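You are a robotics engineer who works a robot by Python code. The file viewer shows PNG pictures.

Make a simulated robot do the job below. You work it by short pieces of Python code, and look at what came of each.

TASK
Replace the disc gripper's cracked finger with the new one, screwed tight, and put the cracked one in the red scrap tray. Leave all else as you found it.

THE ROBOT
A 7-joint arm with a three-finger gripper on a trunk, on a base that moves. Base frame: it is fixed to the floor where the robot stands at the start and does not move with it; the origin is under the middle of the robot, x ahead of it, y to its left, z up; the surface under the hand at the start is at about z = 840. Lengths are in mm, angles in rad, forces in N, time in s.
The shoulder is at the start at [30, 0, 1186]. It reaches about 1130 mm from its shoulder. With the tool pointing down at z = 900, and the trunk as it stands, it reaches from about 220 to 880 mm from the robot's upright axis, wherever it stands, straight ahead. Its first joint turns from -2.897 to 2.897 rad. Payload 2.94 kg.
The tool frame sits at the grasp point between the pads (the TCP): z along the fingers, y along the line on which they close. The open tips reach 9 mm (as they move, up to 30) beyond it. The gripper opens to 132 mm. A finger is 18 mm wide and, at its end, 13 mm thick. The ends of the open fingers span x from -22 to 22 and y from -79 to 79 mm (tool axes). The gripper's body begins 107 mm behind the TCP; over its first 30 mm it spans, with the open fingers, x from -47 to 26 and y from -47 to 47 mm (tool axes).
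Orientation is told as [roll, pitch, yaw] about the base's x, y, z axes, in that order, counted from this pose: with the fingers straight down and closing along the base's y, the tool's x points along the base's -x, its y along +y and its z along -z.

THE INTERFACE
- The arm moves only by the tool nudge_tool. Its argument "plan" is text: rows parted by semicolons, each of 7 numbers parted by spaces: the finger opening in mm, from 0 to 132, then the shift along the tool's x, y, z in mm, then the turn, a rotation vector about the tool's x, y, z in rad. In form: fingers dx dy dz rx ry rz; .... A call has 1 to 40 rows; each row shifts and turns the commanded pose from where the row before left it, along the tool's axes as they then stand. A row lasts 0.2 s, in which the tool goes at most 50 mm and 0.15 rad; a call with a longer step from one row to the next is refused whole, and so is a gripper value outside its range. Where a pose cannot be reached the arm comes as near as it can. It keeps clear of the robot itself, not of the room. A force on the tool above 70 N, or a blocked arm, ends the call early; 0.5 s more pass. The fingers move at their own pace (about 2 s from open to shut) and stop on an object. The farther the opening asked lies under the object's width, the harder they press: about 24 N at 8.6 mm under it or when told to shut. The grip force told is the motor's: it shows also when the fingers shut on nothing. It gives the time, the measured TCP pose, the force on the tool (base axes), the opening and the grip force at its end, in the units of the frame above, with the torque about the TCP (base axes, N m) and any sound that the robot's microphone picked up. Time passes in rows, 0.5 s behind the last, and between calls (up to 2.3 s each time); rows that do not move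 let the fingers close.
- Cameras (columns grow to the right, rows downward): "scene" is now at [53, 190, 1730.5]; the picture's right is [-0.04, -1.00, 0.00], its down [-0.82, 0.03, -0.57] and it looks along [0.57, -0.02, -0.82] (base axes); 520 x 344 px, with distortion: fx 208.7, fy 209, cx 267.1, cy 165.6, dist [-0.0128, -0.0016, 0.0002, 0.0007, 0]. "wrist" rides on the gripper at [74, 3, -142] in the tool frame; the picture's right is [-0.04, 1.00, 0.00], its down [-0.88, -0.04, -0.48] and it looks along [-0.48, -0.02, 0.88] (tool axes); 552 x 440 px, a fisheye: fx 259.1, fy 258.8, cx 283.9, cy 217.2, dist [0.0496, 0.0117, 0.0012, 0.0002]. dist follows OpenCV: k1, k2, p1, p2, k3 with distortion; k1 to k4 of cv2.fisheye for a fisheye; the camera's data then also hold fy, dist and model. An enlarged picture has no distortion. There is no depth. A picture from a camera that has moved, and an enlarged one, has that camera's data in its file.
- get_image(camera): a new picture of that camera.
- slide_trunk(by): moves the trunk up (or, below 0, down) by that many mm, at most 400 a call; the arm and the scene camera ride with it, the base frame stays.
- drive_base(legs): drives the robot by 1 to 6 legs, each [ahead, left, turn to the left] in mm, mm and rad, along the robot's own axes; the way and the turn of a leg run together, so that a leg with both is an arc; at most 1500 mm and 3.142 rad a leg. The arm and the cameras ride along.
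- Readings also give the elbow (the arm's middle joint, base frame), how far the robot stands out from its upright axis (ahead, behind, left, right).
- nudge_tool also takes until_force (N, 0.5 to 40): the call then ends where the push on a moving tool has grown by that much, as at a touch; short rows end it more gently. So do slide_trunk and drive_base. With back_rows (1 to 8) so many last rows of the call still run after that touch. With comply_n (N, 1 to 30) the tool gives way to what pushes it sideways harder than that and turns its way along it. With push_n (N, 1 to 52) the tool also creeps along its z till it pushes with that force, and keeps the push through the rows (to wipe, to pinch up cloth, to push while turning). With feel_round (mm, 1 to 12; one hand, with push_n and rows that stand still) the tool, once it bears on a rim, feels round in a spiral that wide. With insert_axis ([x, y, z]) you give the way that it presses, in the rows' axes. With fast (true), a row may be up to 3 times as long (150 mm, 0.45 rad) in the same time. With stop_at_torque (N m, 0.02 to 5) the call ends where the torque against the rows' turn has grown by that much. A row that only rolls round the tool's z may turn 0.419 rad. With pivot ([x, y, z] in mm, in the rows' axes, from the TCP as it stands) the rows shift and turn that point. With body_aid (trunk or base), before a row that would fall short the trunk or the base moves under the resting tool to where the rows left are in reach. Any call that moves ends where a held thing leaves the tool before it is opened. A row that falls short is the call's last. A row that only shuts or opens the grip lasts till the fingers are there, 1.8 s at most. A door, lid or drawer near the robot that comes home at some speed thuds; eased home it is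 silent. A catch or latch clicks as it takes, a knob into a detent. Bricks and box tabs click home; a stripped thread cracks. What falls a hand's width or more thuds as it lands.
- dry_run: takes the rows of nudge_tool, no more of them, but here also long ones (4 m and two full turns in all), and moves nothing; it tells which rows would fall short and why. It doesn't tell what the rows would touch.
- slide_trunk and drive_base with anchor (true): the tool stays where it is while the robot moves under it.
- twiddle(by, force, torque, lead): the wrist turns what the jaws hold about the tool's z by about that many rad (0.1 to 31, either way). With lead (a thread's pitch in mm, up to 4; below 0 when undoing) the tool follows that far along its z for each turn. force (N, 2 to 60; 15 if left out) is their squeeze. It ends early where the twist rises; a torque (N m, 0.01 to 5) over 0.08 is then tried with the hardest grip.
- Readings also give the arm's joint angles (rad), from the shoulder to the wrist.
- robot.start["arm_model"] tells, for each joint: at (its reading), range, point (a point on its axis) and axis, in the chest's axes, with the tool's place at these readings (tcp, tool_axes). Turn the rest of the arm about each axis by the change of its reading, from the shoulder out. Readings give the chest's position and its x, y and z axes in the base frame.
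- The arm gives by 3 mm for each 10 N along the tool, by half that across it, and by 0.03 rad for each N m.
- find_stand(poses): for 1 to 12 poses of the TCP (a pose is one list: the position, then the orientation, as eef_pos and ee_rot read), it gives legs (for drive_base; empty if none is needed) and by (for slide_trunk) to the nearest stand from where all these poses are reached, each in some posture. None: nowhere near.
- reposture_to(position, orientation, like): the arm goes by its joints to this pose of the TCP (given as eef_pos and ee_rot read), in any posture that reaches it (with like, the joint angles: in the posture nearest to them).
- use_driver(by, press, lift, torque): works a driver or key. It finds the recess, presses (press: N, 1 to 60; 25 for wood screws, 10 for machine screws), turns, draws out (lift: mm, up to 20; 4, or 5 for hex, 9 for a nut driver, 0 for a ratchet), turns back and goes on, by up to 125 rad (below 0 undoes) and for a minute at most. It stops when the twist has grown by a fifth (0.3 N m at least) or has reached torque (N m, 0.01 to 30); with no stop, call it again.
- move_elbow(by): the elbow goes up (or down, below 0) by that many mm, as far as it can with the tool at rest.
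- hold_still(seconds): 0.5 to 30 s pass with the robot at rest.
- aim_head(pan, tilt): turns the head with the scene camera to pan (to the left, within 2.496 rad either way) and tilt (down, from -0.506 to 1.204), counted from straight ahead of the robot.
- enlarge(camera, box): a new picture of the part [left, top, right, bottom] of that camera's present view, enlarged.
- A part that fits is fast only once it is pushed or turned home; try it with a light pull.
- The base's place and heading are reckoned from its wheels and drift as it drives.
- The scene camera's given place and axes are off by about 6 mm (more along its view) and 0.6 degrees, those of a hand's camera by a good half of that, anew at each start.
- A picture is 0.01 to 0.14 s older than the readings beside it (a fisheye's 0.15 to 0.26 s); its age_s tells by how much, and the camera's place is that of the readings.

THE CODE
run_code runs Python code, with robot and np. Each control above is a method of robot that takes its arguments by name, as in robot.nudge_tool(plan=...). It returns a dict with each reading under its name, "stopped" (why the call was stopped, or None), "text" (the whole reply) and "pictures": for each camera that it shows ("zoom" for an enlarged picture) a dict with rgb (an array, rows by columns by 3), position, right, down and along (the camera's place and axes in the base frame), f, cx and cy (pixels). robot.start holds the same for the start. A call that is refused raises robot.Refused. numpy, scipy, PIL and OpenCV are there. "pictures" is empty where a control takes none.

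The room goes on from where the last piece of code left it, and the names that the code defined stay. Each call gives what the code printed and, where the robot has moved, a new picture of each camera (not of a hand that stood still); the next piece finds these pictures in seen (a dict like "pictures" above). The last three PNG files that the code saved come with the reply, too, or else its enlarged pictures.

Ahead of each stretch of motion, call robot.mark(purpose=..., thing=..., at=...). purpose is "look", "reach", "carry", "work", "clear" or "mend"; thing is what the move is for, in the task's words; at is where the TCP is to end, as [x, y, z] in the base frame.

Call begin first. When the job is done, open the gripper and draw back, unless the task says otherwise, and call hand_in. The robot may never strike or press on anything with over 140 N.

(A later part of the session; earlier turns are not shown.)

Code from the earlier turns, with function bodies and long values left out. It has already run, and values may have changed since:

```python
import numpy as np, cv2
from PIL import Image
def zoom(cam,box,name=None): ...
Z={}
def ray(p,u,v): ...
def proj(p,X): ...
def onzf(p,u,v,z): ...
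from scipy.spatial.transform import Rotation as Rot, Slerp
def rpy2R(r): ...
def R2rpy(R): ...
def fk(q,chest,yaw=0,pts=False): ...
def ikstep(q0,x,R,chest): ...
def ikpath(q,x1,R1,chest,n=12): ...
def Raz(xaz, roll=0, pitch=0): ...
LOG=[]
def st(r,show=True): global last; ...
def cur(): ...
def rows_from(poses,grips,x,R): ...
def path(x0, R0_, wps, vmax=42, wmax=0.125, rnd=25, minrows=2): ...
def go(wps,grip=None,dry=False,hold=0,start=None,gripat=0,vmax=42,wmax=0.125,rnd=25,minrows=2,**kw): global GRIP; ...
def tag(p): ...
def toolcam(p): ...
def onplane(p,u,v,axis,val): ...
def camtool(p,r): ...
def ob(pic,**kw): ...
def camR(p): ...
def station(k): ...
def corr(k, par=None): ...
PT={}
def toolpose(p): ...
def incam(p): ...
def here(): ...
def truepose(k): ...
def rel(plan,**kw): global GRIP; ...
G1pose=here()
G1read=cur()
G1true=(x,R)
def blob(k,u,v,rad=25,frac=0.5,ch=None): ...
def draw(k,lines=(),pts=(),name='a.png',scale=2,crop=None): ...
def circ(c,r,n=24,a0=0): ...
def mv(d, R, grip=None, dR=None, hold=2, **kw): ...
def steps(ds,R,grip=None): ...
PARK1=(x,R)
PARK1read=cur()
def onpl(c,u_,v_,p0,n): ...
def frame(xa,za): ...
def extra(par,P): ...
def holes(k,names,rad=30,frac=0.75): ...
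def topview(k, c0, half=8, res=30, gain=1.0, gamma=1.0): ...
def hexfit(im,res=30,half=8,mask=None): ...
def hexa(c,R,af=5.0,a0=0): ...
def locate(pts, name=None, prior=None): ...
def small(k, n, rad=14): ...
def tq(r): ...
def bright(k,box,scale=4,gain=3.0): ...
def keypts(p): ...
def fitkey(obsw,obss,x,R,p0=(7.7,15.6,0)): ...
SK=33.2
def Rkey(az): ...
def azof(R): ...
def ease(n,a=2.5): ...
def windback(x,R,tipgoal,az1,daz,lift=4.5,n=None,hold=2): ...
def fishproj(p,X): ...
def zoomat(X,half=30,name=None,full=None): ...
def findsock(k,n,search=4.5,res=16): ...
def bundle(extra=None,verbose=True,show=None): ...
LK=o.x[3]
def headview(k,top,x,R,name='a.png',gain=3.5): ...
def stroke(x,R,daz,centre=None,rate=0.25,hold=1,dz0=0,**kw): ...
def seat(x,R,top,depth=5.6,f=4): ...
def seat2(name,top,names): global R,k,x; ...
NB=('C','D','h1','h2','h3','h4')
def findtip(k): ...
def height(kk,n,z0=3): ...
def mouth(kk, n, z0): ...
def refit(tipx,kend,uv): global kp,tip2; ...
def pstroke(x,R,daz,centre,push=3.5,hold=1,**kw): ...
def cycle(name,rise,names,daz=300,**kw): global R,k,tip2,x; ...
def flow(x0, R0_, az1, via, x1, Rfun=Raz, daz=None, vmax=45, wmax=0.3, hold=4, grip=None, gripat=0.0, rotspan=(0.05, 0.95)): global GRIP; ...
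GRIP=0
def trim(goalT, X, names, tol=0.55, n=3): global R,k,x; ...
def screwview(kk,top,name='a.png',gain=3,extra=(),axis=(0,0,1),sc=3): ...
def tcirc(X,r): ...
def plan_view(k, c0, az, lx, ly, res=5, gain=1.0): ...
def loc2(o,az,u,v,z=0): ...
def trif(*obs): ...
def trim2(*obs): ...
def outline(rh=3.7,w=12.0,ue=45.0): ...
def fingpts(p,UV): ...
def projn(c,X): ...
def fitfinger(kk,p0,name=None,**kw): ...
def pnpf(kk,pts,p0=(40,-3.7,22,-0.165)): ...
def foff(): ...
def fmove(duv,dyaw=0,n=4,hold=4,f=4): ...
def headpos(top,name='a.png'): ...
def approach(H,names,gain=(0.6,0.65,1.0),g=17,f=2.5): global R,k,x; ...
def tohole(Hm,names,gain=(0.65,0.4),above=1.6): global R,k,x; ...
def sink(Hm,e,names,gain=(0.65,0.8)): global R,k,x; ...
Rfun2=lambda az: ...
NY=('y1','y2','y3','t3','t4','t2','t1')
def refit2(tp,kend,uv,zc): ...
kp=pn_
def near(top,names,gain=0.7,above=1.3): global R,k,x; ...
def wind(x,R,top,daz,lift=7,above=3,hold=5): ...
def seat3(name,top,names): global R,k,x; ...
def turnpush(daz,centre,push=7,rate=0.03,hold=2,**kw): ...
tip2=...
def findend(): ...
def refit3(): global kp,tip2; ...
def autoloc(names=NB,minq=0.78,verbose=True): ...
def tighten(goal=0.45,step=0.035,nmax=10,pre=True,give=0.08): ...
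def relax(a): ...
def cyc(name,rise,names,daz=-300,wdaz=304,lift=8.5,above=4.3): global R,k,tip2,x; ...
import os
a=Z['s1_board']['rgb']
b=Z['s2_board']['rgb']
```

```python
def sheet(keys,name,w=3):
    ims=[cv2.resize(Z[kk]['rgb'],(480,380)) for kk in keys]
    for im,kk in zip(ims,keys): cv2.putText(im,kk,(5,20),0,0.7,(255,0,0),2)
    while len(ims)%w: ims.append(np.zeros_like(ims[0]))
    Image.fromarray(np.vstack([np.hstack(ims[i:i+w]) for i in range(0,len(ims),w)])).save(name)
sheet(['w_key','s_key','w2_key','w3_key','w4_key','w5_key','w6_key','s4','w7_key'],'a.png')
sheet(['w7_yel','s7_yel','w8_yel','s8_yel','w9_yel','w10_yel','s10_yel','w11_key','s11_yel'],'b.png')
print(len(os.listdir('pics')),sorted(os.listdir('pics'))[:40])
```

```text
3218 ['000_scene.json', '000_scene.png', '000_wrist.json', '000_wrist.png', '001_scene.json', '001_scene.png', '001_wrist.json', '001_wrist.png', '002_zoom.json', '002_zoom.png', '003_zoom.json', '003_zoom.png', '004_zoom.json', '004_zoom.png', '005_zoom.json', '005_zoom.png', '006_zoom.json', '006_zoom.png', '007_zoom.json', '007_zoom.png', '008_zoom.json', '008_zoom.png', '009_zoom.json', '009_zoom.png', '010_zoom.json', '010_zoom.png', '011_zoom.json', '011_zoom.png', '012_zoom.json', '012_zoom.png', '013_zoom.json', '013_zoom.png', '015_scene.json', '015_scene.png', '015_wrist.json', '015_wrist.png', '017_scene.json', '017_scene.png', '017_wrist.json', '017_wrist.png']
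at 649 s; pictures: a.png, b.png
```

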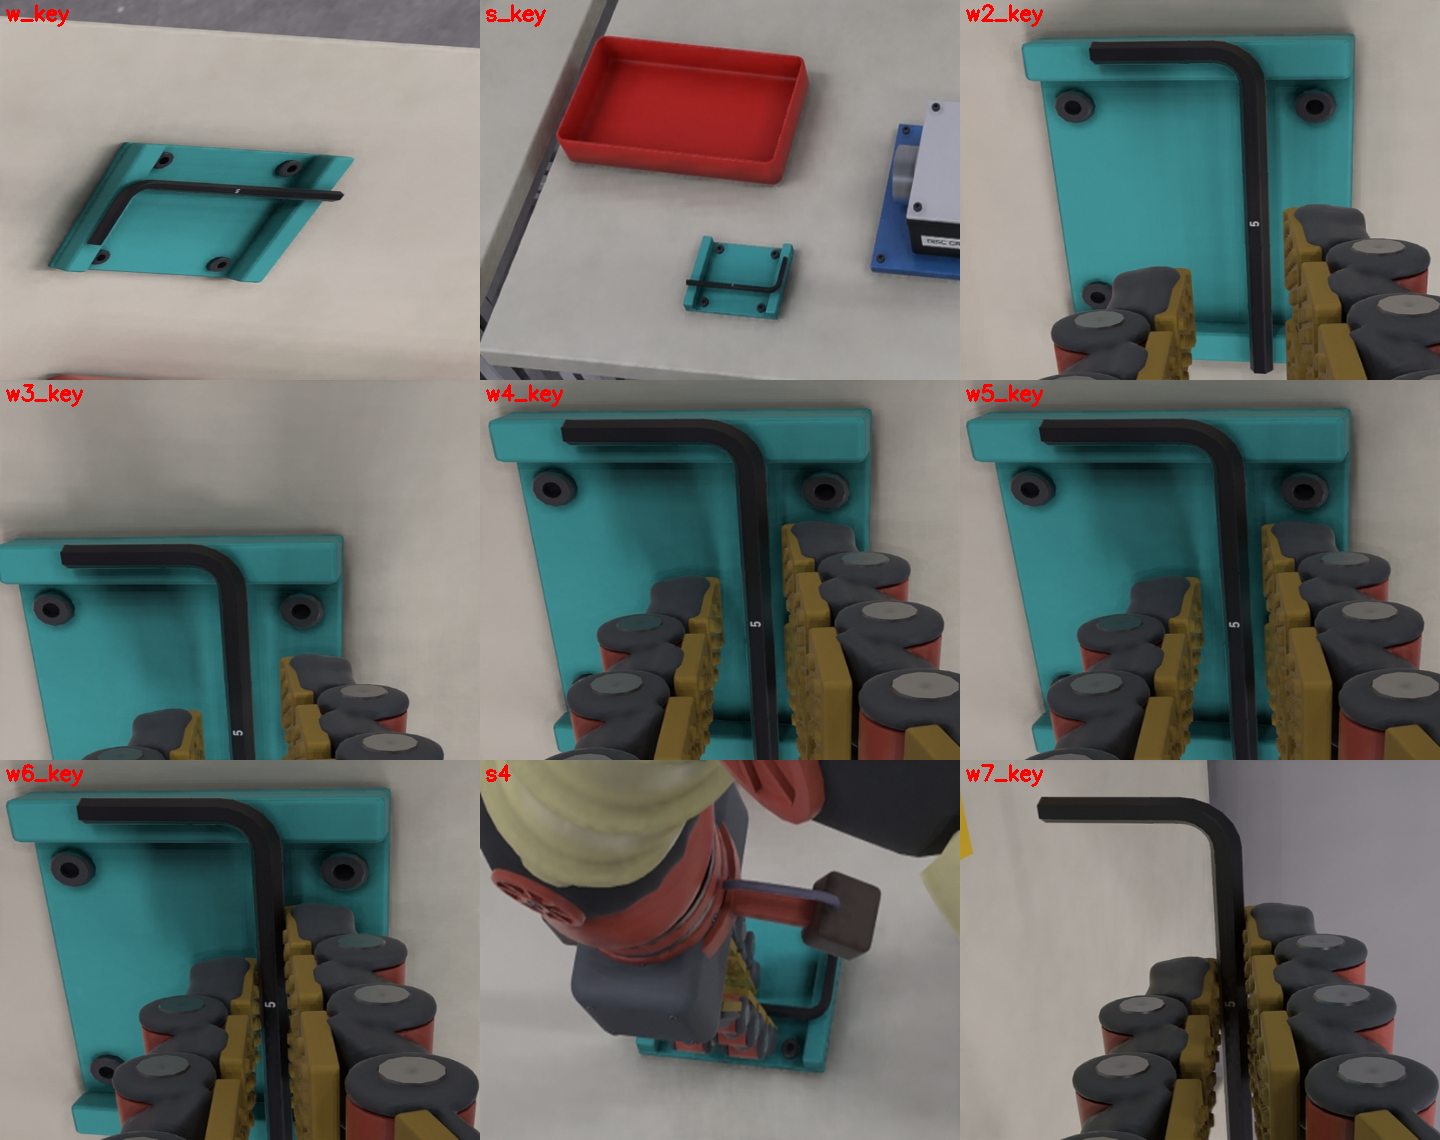

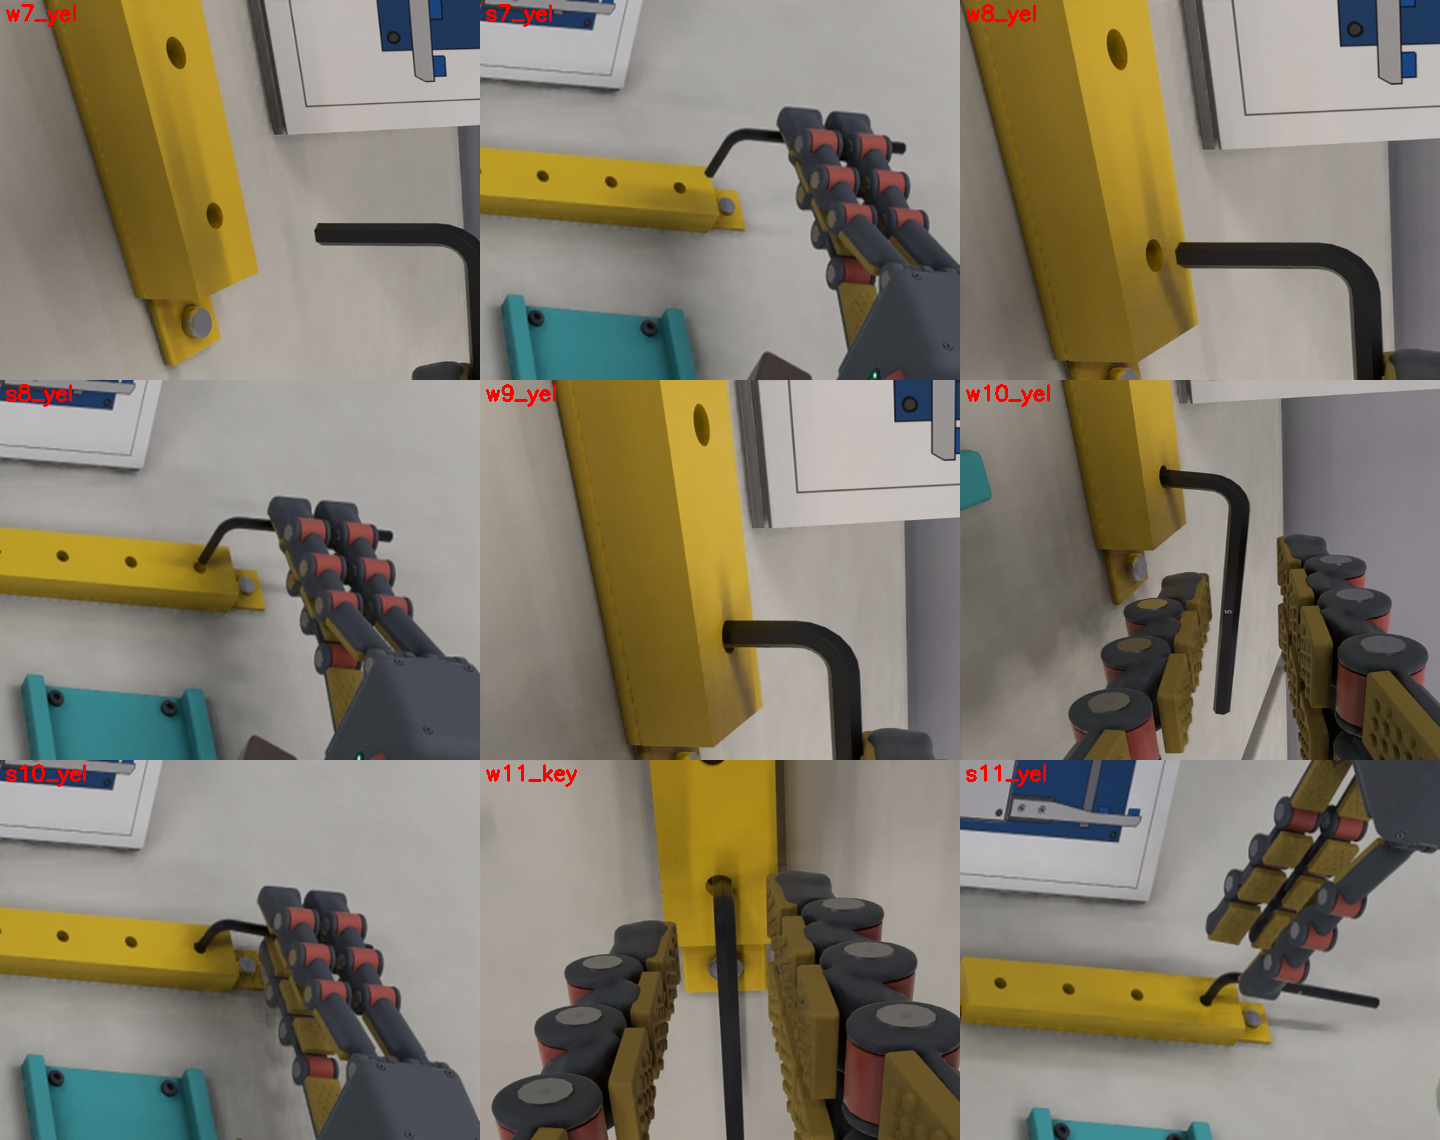

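```python
ax=keypts(kp)['sz']
m=relax(0.115)
x,R,k=autoloc(NB,verbose=False);print(x+R@tip2-PT['A'],azof(R))
R1=Rkey(83.2);x1=PT['y4']+[0,0,9]-R1@tip2;print(x1)
robot.mark(purpose='carry',thing='hex key, to the rack for a change of grip',at=[float(v) for v in x1.round()])
def flow2(pre,x0,R0_,az1,via,x1,Rfun=Raz,daz=None,vmax=45,wmax=0.3,hold=4,grip=None,rotspan=(0.05,0.95),dry=False):
    # like flow, with a few straight rows first
    from scipy.interpolate import PchipInterpolator
    P=[];xs=x0.copy()
    for d in pre: xs=xs+np.array(d,float);P.append((xs.copy(),R0_))
    X=np.array([xs]+list(via)+[x1],float);L=np.r_[0,np.cumsum(np.linalg.norm(np.diff(X,axis=0),axis=1)**0.8)];f=PchipInterpolator(L/L[-1],X)
    ss=np.linspace(0,1,400);arc=np.r_[0,np.cumsum(np.linalg.norm(np.diff(f(ss),axis=0),axis=1))]
    az0=azof(R0_);daz=((az1-az0+180)%360-180) if daz is None else daz
    tilt=Rot.from_matrix(R0_@Rfun(az0).T).as_rotvec()
    n=int(max(arc[-1]/vmax,abs(np.radians(daz))/wmax/(rotspan[1]-rotspan[0])))+4
    for e in ease(n,4):
        w=np.clip((e-rotspan[0])/(rotspan[1]-rotspan[0]),0,1)
        P.append((f(np.interp(e*arc[-1],arc,ss)),Rot.from_rotvec(tilt*(1-w)).as_matrix()@Rfun(az0+daz*w)))
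    P+=[P[-1]]*hold;plan=rows_from(P,[GRIP if grip is None else grip]*len(P),x0,R0_)
    if dry: print(len(P),robot.dry_run(plan=plan)['text']);return P
    return st(robot.nudge_tool(plan=plan))
args=([[0,0,3],[0,0,5],[0,0,7]],x,R,83.2,[x+[6,-15,42],[715,-20,992],x1+[-8,18,38]],x1)
P=flow2(*args,Rfun=Rkey,hold=5,grip=0,dry=True)
print(np.array([p[0] for p in P]).round())
```

```text
yaw -2.025 Mtip [-0.007  0.009 -0.002] F [0.3 1.4 1.4] w 4.6
[-0.218 -0.153 -4.266] 63.61292435623936
[ 805.523 -242.858  912.988]
23 every row is in reach
[[ 624.  180.  961.]
 [ 624.  180.  966.]
 [ 624.  180.  973.]
 [ 625.  177.  983.]
 [ 629.  167. 1000.]
 [ 642.  138. 1000.]
 [ 660.   99.  998.]
 [ 678.   61.  997.]
 [ 696.   23.  995.]
 [ 713.  -16.  992.]
 [ 729.  -54.  989.]
 [ 745.  -93.  985.]
 [ 761. -132.  979.]
 [ 776. -171.  972.]
 [ 791. -209.  960.]
 [ 801. -232.  942.]
 [ 804. -240.  923.]
 [ 806. -243.  913.]
 [ 806. -243.  913.]
 [ 806. -243.  913.]
 [ 806. -243.  913.]
 [ 806. -243.  913.]
 [ 806. -243.  913.]]
at 650 s; pictures: scene, wrist, 1723_zoom.png, 1724_zoom.png, 1725_zoom.png
```

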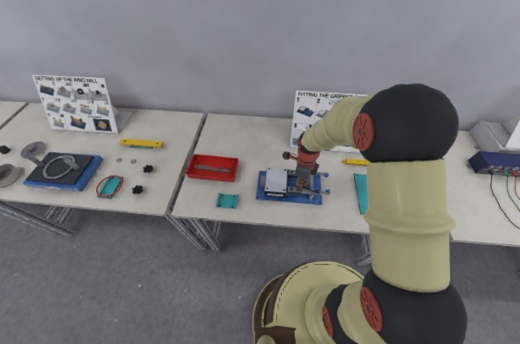

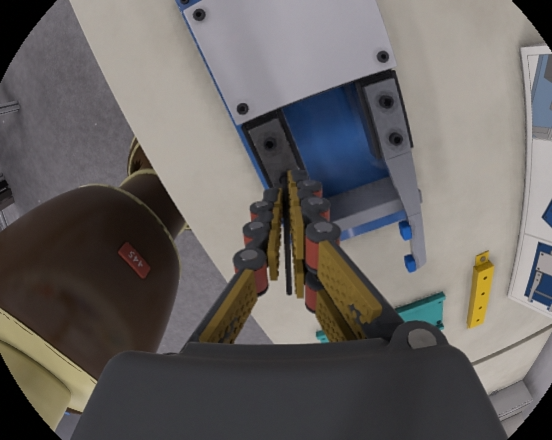

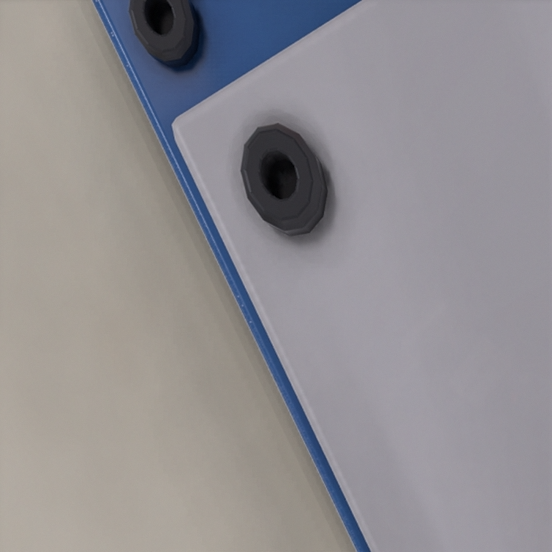

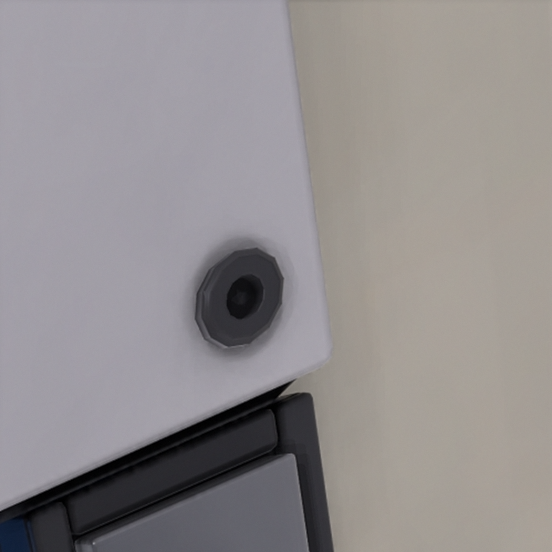

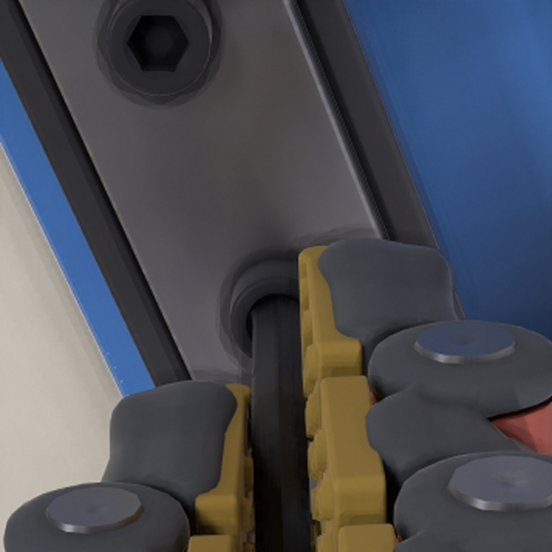

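```python
flow2(*args,Rfun=Rkey,hold=6,grip=0)
x,R,k=autoloc(NY,verbose=True);print(azof(R));refit3();print(x+R@tip2-PT['y4'])
a=headview(k,PT['y4'],x,R,'a.png',gain=1.3)
```

```text
t 655.5 stopped None pos [810.4, -241.1, 910.7] rot [-0.004, -0.016, -1.691] F [0.0, 0.3, -0.1] M [-0.02, -0.01, -0.02] w 4.6 gf 22.5 q [0.543, 0.822, 0.363, 0.988, -0.017, 0.96, 1.157]
[('y1', 0.85, -0.6, 1.8), ('y2', 0.89, -0.5, 1.8), ('y3', 0.82, -0.5, 2.1), ('t3', 0.94, -0.8, 1.7), ('t4', 0.95, 0.0, 1.7), ('t1', 0.99, -1.5, 2.0)]
loc w175 [ 0.159 -1.834 -0.076] [ 0.183 -1.924  0.754] res mm [0.09 0.07 0.32 0.13 0.7  0.05]
83.24553158081619
end (281, np.float64(297.5)) key [ 8.586 14.788  0.01 ] 0.5450126040397113 9.4
[ 8.902 -0.051 47.986]
[ 4.198 -1.419  6.778]
at 655 s; pictures: scene, wrist, a.png
```

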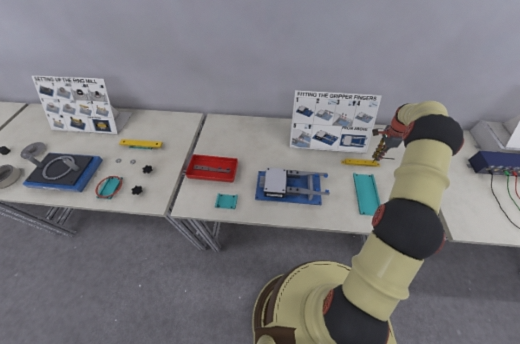

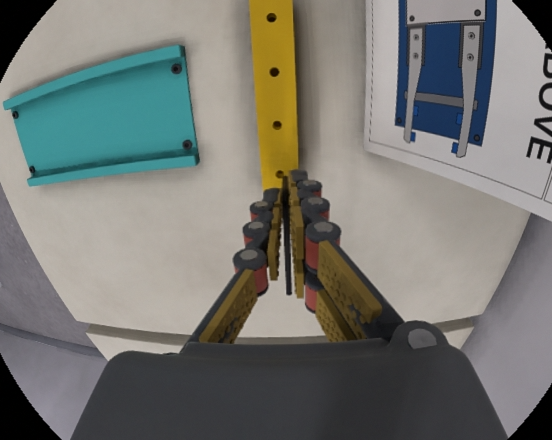

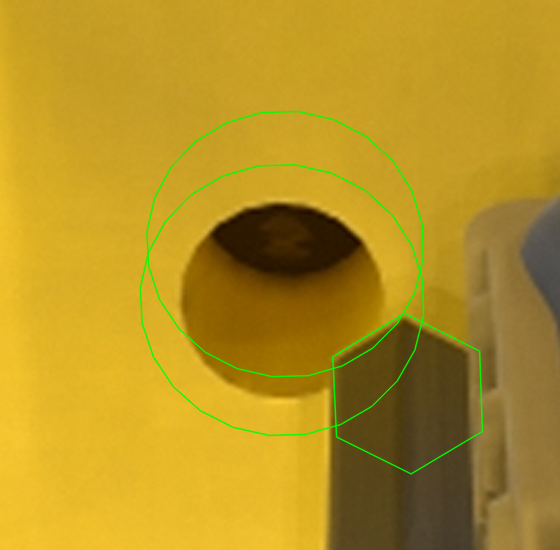

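```python
NY2=('y1','y2','y3','t3','t4','t1')
d=(PT['y4']+[0,0,2.2]-(x+R@tip2))*[0.88,0.88,1]
r=st(robot.nudge_tool(plan=steps([d*.45,d*.35,d*.2]+[[0,0,0]]*3,R,0),until_force=2.5),show=False)
x,R,k=autoloc(NY2,verbose=False);print(x+R@tip2-PT['y4'],r['stopped'])
a=headview(k,PT['y4'],x,R,'a.png',gain=1.3)
```

```text
[-0.788  1.49   1.965] None
at 657 s; pictures: scene, wrist, a.png
```

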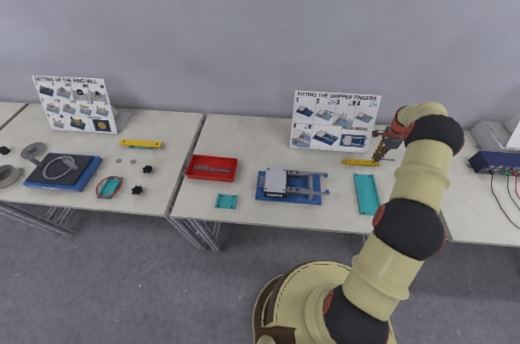

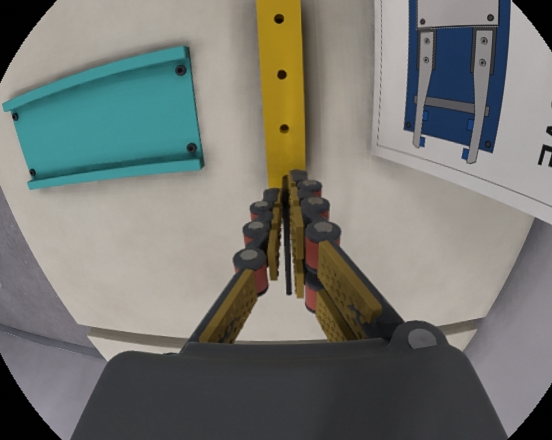

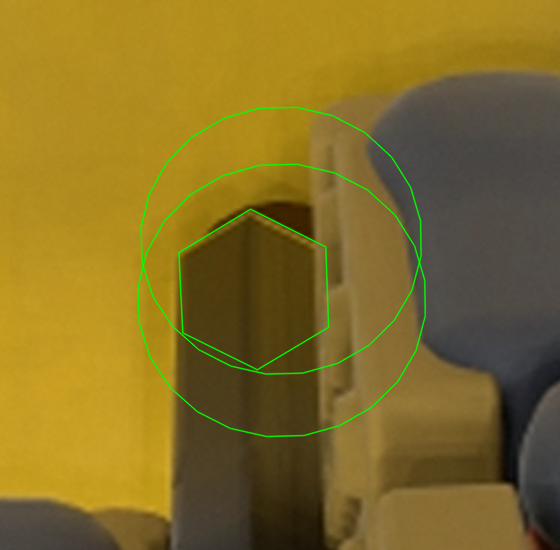

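```python
d=PT['y4']-(x+R@tip2);g=0.55
ds=[[d[0]*.6*g,d[1]*.6*g,-0.4],[d[0]*.4*g,d[1]*.4*g,-0.5]]+[[0,0,-1.0]]*3+[[0,0,-2.4]]*4+[[0,0,0]]*2
r=st(robot.nudge_tool(plan=steps(ds,R,0),until_force=2.5))
x,R,k=autoloc(NY2,verbose=False);print(x+R@tip2-PT['y4'],r['stopped'])
a=headview(k,PT['y4'],x,R,'a.png',gain=1.3)
```

```text
t 658.8 stopped stopped in row 7: the force on the tool changed by as much as was asked; the commanded pose now lies on the row's line, as far along as the tool got pos [804.8, -242.0, 902.5] rot [-0.002, -0.016, -1.691] F [0.2, -0.2, 0.8] M [-0.03, -0.01, 0.01] w 4.6 gf 22.5 q [0.546, 0.82, 0.374, 0.998, -0.017, 0.941, 1.152]
[-1.691  0.216 -0.343] stopped in row 7: the force on the tool changed by as much as was asked; the commanded pose now lies on the row's line, as far along as the tool got
at 659 s; pictures: scene, wrist, a.png
```

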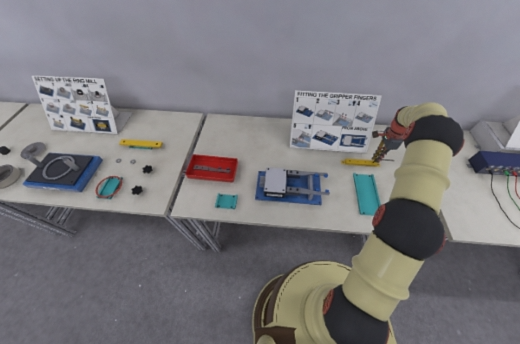

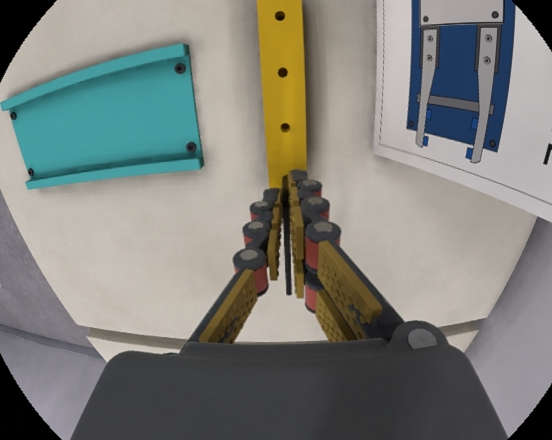

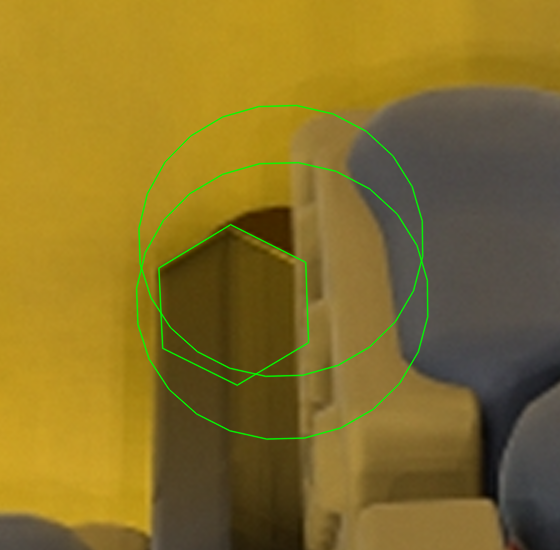

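```python
d=PT['y4']-(x+R@tip2);g=0.85
ds=[[d[0]*.5*g,d[1]*.5*g,0.3],[d[0]*.5*g,d[1]*.5*g,0.0],[0,0,-0.5],[0,0,-1.0],[0,0,-1.5]]+[[0,0,-2.2]]*4+[[0,0,0]]*2
r=st(robot.nudge_tool(plan=steps(ds,R,0),until_force=3))
x,R,k=autoloc(NY2,verbose=False);print(x+R@tip2-PT['y4'],r['stopped'])
a=headview(k,PT['y4'],x,R,'a.png',gain=1.3)
```

```text
t 661.1 stopped None pos [806.3, -239.6, 891.1] rot [-0.001, -0.019, -1.691] F [0.0, -3.0, -0.1] M [-0.14, 0.01, -0.01] w 4.6 gf 22.5 q [0.543, 0.833, 0.379, 0.993, -0.021, 0.927, 1.159]
[ -0.312   0.785 -11.381] None
at 661 s; pictures: scene, wrist, a.png
```

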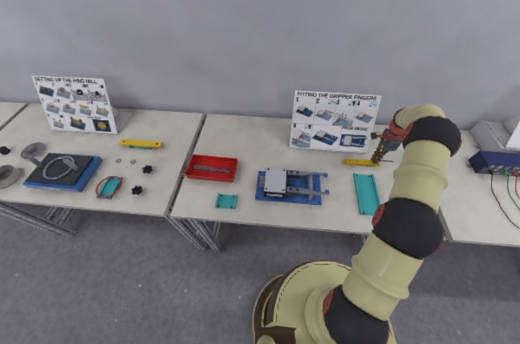

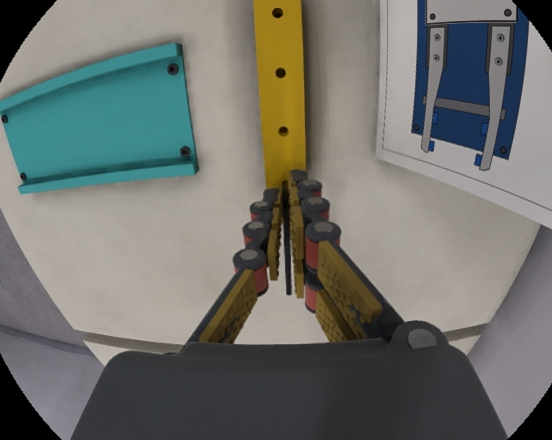

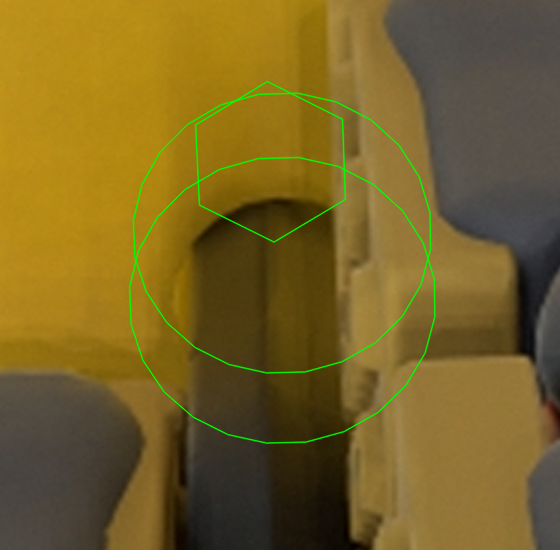

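```python
d=R.T@np.array([0.1,-0.6,-0.9])
r=rel('0 %.3f %.3f %.3f 0 0 0;0 0 0 0 0 0 0;22 0 0 0 0 0 0;22 0 0 0 0 0 0;22 0 0 0 0 0 0'%tuple(d))
x,R,k=autoloc(NY2,verbose=False);print(x,azof(R))
Z['w900_key']=zoom('wrist',[215,150,365,310],'a.png');Z['s900_key']=zoom('scene',[355,135,415,180],'b.png')
```

```text
t 662.8 stopped None pos [806.2, -241.2, 890.8] rot [-0.004, -0.016, -1.689] F [-1.3, -0.3, -0.6] M [0.04, 0.0, 0.05] w 22.0 gf 0.0 q [0.545, 0.84, 0.375, 0.988, -0.019, 0.93, 1.157]
[ 805.473 -242.072  891.684] 83.2470248144843
at 663 s; pictures: scene, wrist, a.png, b.png
```

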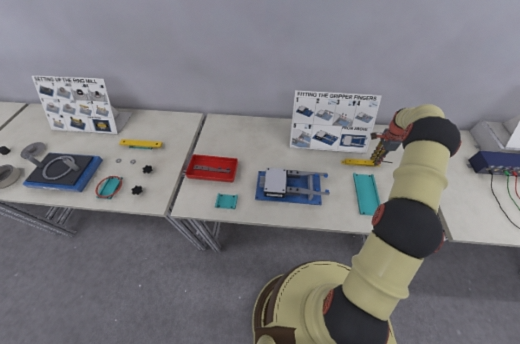

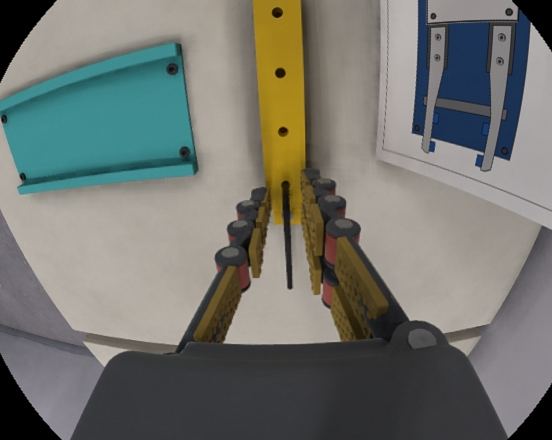

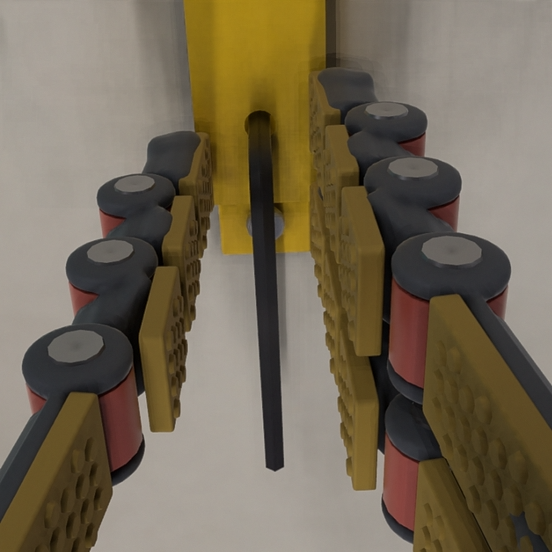

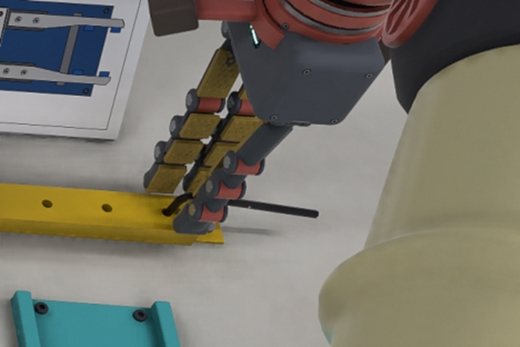

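```python
print(LK,SK)
xt,Rt=x.copy(),R.copy()
# use the same station correction as the last located picture
Z[station(k)+'_z']=Z['w900_key'];c=corr(station(k)+'_z')
o,d=ray(c,274,468)
corner=PT['y4']+[0.0,-2.6,20.0]
for dr in (5,6.45,8):
    zend=corner[2]-LK*np.sin(np.radians(dr))-1.5
    E=o+d*(zend-o[2])/d[2];print(dr,E,np.linalg.norm((E-corner)[:2]),np.degrees(np.arctan2(*(corner-E)[1::-1])))
dr=6.45;azk=83.0
u=np.array([np.cos(np.radians(azk)),np.sin(np.radians(azk)),0]);nrm=np.cross(u,[0,0,1])
Rdroop=Rot.from_rotvec(nrm*np.radians(dr)).as_matrix();ul=Rdroop@u;print(ul)
RHO=15;Rside=Rdroop@Raz(azk,-(90-RHO));print(Rside)
gp=corner-46*ul;print(gp, gp-22.5*Rside[:,2])
def swing(x,R,gp,Rside,zend=44,n=15,hold=5):
    p0=x+R@np.array([0,0,15.]);sl=Slerp([0,1],Rot.from_matrix([R,Rside]));P=[]
    P.append((x+[0,0,6],R))
    for s in ease(n,3):
        Rs=sl(np.clip((s-0.06)/0.94,0,1)).as_matrix();zz=np.interp(s,[0,.12,.3,.8,1],[21,42,56,56,zend]);p=p0+(gp-p0)*s
        P.append((p-Rs[:,2]*zz,Rs))
    return P+[P[-1]]*hold
P=swing(x,R,gp,Rside);plan=rows_from(P,[22]*len(P),x,R)
print(np.array([p[0] for p in P]).round(1))
print(robot.dry_run(plan=plan)['text'])
q=np.array(last['joint angles']);ch=np.array(last['chest position'])
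for p in P[:16]:
    q,e,m6=ikpath(q,p[0],p[1],ch,n=4);print(q.round(2),e)
```

```text
91.70413681938447 33.2
5 [ 795.295 -330.102  866.436] 93.35897536415276 83.16703499544784
6.45 [ 794.989 -332.382  864.127] 95.65872356964054 83.14739037206758
8 [ 794.663 -334.811  861.665] 98.10978357327798 83.12746717487006
[0.121 0.986 0.112]
[[ 0.121  0.244  0.962]
 [ 0.986 -0.139 -0.089]
 [ 0.112  0.96  -0.257]]
[ 800.832 -282.774  870.761] [ 779.181 -280.775  876.547]
[[ 805.5 -242.1  897.7]
 [ 805.4 -242.9  902. ]
 [ 804.4 -244.8  910.7]
 [ 799.  -247.6  920. ]
 [ 792.6 -250.3  924.5]
 [ 785.2 -253.   927.6]
 [ 779.3 -255.8  924.8]
 [ 773.7 -258.6  921.4]
 [ 768.5 -261.3  917.5]
 [ 763.6 -264.1  913.1]
 [ 759.2 -266.8  908.2]
 [ 755.3 -269.6  902.9]
 [ 754.4 -272.5  896. ]
 [ 756.  -275.7  888.7]
 [ 757.6 -277.8  884.2]
 [ 758.5 -278.9  882.1]
 [ 758.5 -278.9  882.1]
 [ 758.5 -278.9  882.1]
 [ 758.5 -278.9  882.1]
 [ 758.5 -278.9  882.1]
 [ 758.5 -278.9  882.1]]
every row is in reach
[ 0.54  0.85  0.37  0.98 -0.02  0.94  1.16] 0.0
[ 0.54  0.84  0.37  0.98 -0.02  0.95  1.16] 0.0
[ 0.55  0.81  0.38  1.   -0.01  0.92  1.14] 0.0
[0.58 0.72 0.43 1.09 0.07 0.79 1.07] 0.0
[0.6  0.63 0.49 1.17 0.18 0.65 0.96] 0.0
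[0.64 0.56 0.55 1.23 0.35 0.53 0.79] 0.0
[0.67 0.48 0.66 1.25 0.6  0.44 0.54] 0.0
[0.7  0.39 0.84 1.19 0.91 0.4  0.23] 0.0
[ 0.73  0.28  1.06  1.08  1.19  0.42 -0.05] 0.0
[ 0.77  0.2   1.27  0.96  1.43  0.46 -0.28] 0.0
[ 0.8   0.15  1.43  0.85  1.62  0.53 -0.47] 0.0
[ 0.82  0.14  1.55  0.76  1.78  0.61 -0.62] 0.0
[ 0.85  0.17  1.63  0.67  1.91  0.71 -0.75] 0.0
[ 0.86  0.24  1.66  0.61  2.03  0.82 -0.86] 0.0
[ 0.87  0.3   1.66  0.58  2.1   0.89 -0.91] 0.0
[ 0.87  0.33  1.66  0.56  2.13  0.93 -0.94] 0.0
at 663 s; pictures: scene, wrist
```

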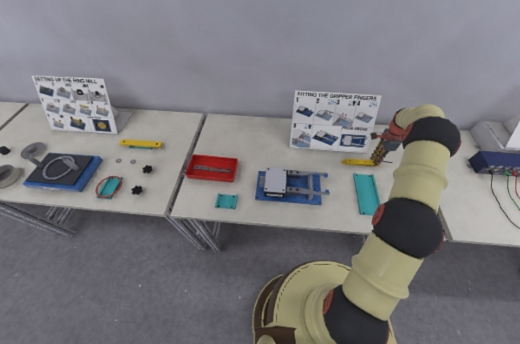

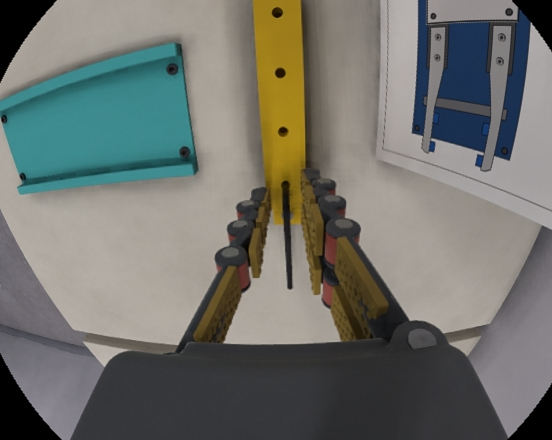

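```python
robot.mark(purpose='reach',thing='hex key',at=[779,-281,877])
r=rel(plan)
xs,Rs=cur();print(Rot.from_matrix(Rs@Rside.T).as_rotvec())
xh,Rh=here();print(xh,Rh)
Z['w901_key']=zoom('wrist',[170,40,380,290],'a.png');Z['s901_key']=zoom('scene',[355,135,425,195],'b.png')
```

```text
t 667.1 stopped None pos [758.0, -279.0, 880.5] rot [1.31, 0.112, -1.691] F [0.0, 0.1, 0.0] M [0.03, 0.05, -0.02] w 22.0 gf 0.0 q [0.88, 0.387, 1.456, 0.787, 2.169, 0.984, -1.025]
[-0.001 -0.001  0.002]
[ 757.491 -278.693  880.555] [[ 0.117  0.244  0.963]
 [ 0.987 -0.136 -0.085]
 [ 0.11   0.96  -0.256]]
at 667 s; pictures: scene, wrist, a.png, b.png
```

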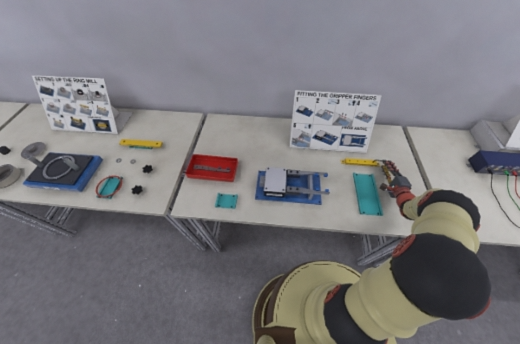

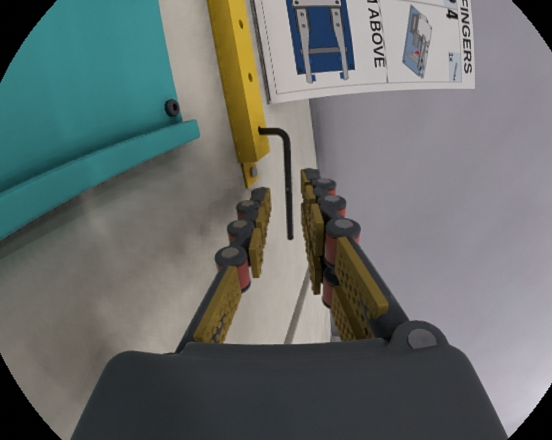

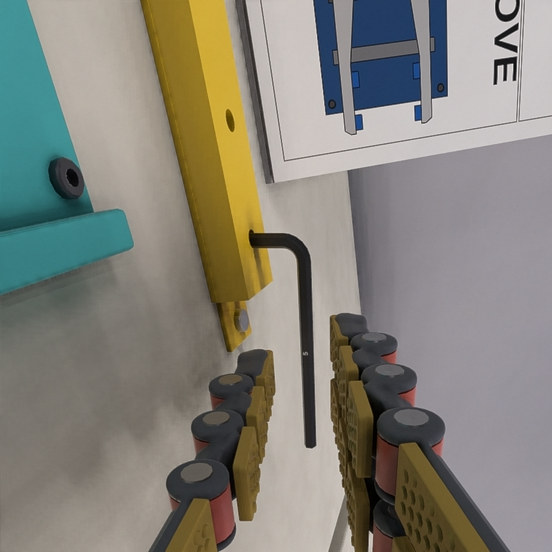

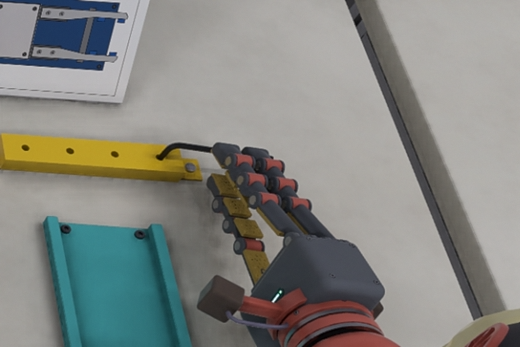

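```python
c=corr('w901_key');xt,Rt=truepose('w901_key');print(xt,Rt)
def onplane(c,uv,p0,n):
    o,d=ray(c,*uv);return o+d*((p0-o)@n)/(d@n)
for nm,uv in dict(hole=(251.5,239),five=(305,353),end=(310.5,446),bend=(303,262)).items():
    X=onplane(c,uv,corner-(nrm*2.5 if nm in('five','end','bend') else 0),nrm);print(nm,X,Rt.T@(X-xt))
print(proj(c,PT['y4']),proj(c,PT['y3']),proj(c,PT['t3']))
T=incam(Z['w6_key']);
```

```text
[ 757.491 -278.693  880.555] [[ 0.117  0.244  0.963]
 [ 0.987 -0.136 -0.085]
 [ 0.11   0.96  -0.256]]
hole [ 806.803 -234.148  855.814] [ 46.998 -17.777  50.032]
five [ 798.591 -280.514  871.242] [ 1.969  1.326 42.115]
end [ 793.033 -325.781  867.189] [-43.807   2.219  41.655]
bend [ 803.076 -243.983  875.853] [39.057  1.892 42.142]
[251.874 240.983] [230.258 123.288] [ 72.203 180.627]
at 667 s; pictures: none, as the robot has not moved
```

```python
dd=np.array([0.5,1.6,22.0]);w=[.15,.3,.3,.17,.08];wl=[.4,.4,.2,0,0]
plan=';'.join('14 %.3f %.3f %.3f 0 0 0'%(dd[0]*b,dd[1]*b,dd[2]*a) for a,b in zip(w,wl))+';14 0 0 0 0 0 0'*3
r=rel(plan,until_force=3)
Z['w902_key']=zoom('wrist',[210,70,360,270],'a.png')
c=corr('w902_key');xt,Rt=truepose('w902_key');print(xt)
print(proj(c,PT['y4']),proj(c,gp),Rt.T@(gp-xt))
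```

```text
t 669.0 stopped None pos [781.0, -279.8, 876.9] rot [1.31, 0.112, -1.691] F [-0.3, -0.2, 1.4] M [-0.05, -0.01, 0.0] w 13.9 gf 0.1 q [0.85, 0.436, 1.424, 0.749, 2.189, 0.96, -1.014]
[ 779.783 -280.636  876.944]
[193.326 211.646] [276.093 379.51 ] [-0.325 -0.526 22.033]
at 669 s; pictures: scene, wrist, a.png
```

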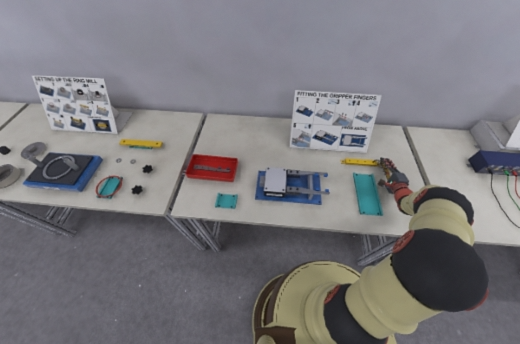

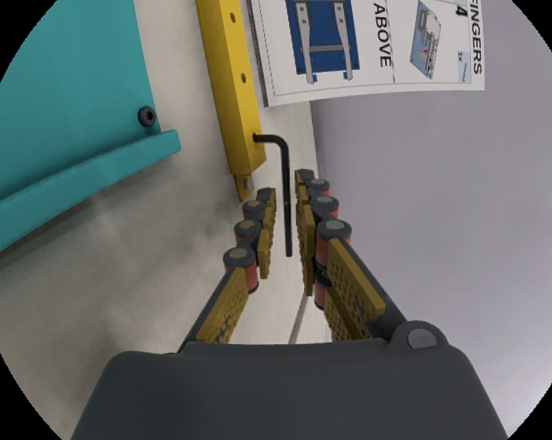

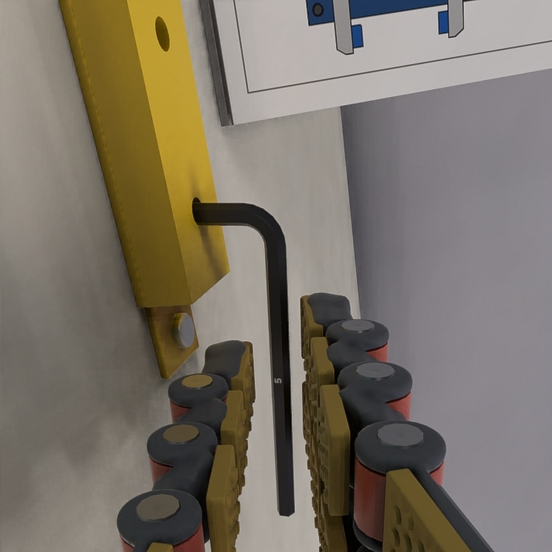

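```python
r=rel('0 0 0 0 0 0 0;0 0 0 0 0 0 0')
robot.mark(purpose='carry',thing='hex key, back to its stand',at=[592,514,877])
xs,Rs=cur();up=Rdroop@np.array([0,0,1.]);up=(up+[0,0,1])/np.linalg.norm(up+[0,0,1])
r=rel(steps([up*3,up*4,up*5,up*6,up*6],Rs,0),until_force=8)
Z['w903_key']=zoom('wrist',[210,70,360,270],'a.png')
```

```text
t 670.2 stopped None pos [781.1, -279.8, 876.8] rot [1.31, 0.114, -1.691] F [0.0, -0.1, 0.1] M [0.03, -0.01, 0.02] w 5.6 gf 23.0 q [0.85, 0.436, 1.424, 0.749, 2.189, 0.958, -1.012]
t 671.8 stopped None pos [779.5, -281.5, 899.8] rot [1.308, 0.112, -1.691] F [-0.4, 1.1, -1.1] M [-0.02, 0.02, 0.0] w 5.6 gf 22.9 q [0.853, 0.372, 1.424, 0.791, 2.169, 0.948, -0.988]
at 672 s; pictures: scene, wrist, a.png
```

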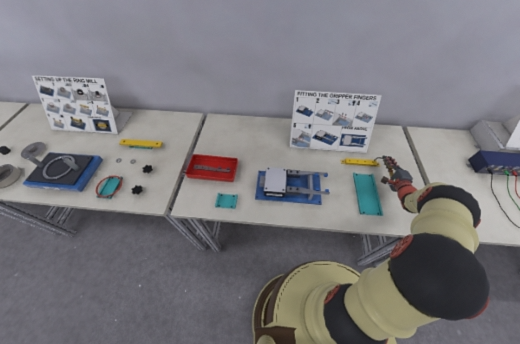

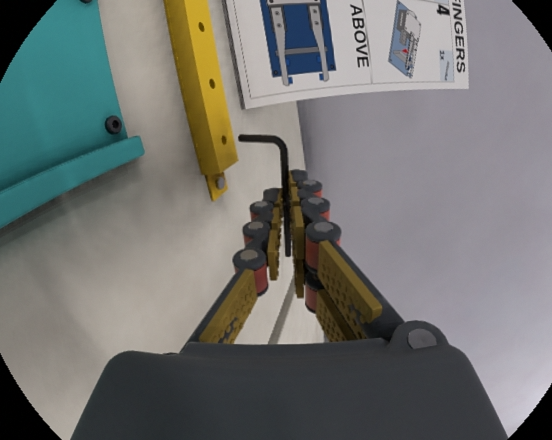

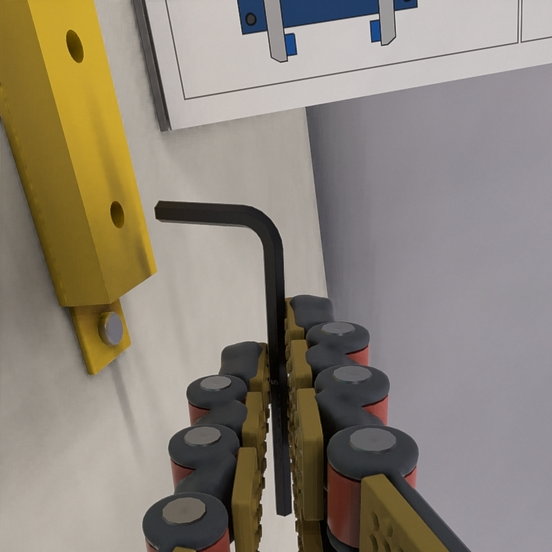

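```python
def keymodel(p):
    xc,yc,zc,th,rho,psi=p
    Rk=Rot.from_euler('z',psi).as_matrix()@Rot.from_euler('y',th).as_matrix()@Rot.from_euler('x',rho).as_matrix()
    c0=np.array([xc,yc,zc]);ax=Rk[:,0];sa=-Rk[:,1]
    rb=8.0;arc=[c0-rb*ax+rb*sa+rb*(np.sin(a)*ax-np.cos(a)*sa) for a in np.linspace(0,np.pi/2,7)]
    return np.array([c0-LK*ax]+arc+[c0+SK*sa]),Rk
def show(kk,p):
    T=incam(Z[kk]);im=cv2.resize(np.clip(Z[kk]['rgb']*1.5,0,255).astype(np.uint8),None,fx=1.5,fy=1.5,interpolation=cv2.INTER_CUBIC);L,_=keymodel(p)
    f=lambda X:tuple(int(round(16*((a+.5)*1.5-.5))) for a in proj(T,X))
    for a,b in zip(L[:-1],L[1:]): cv2.line(im,f(a),f(b),(0,255,0),1,cv2.LINE_AA,4)
    return im
pn=[45.8,0,22,0,np.radians(-15),0]
po=[45.8,0,20,0,np.radians(-12),0]
for sgn in (1,-1):
    pn[4]=sgn*np.radians(15);print(sgn,keymodel(pn)[0][-1], proj(incam(Z['w903_key']),keymodel(pn)[0][-1]))
# which sign puts the short arm straight down in the side grip
print(Rside.T@(Rdroop@np.array([0,0,-1.])))
pn[4]=np.radians(-15)
a=show('w903_key',pn);b=show('w7_key',po);h=min(a.shape[0],b.shape[0])
Image.fromarray(np.hstack([a[:h],b[:h]])).save('a.png')
```

```text
1 [ 45.8   -32.069  13.407] [137.422 225.459]
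-1 [ 45.8   -32.069  30.593] [149.768 211.688]
[ 0.    -0.966  0.259]
at 672 s; pictures: a.png
```

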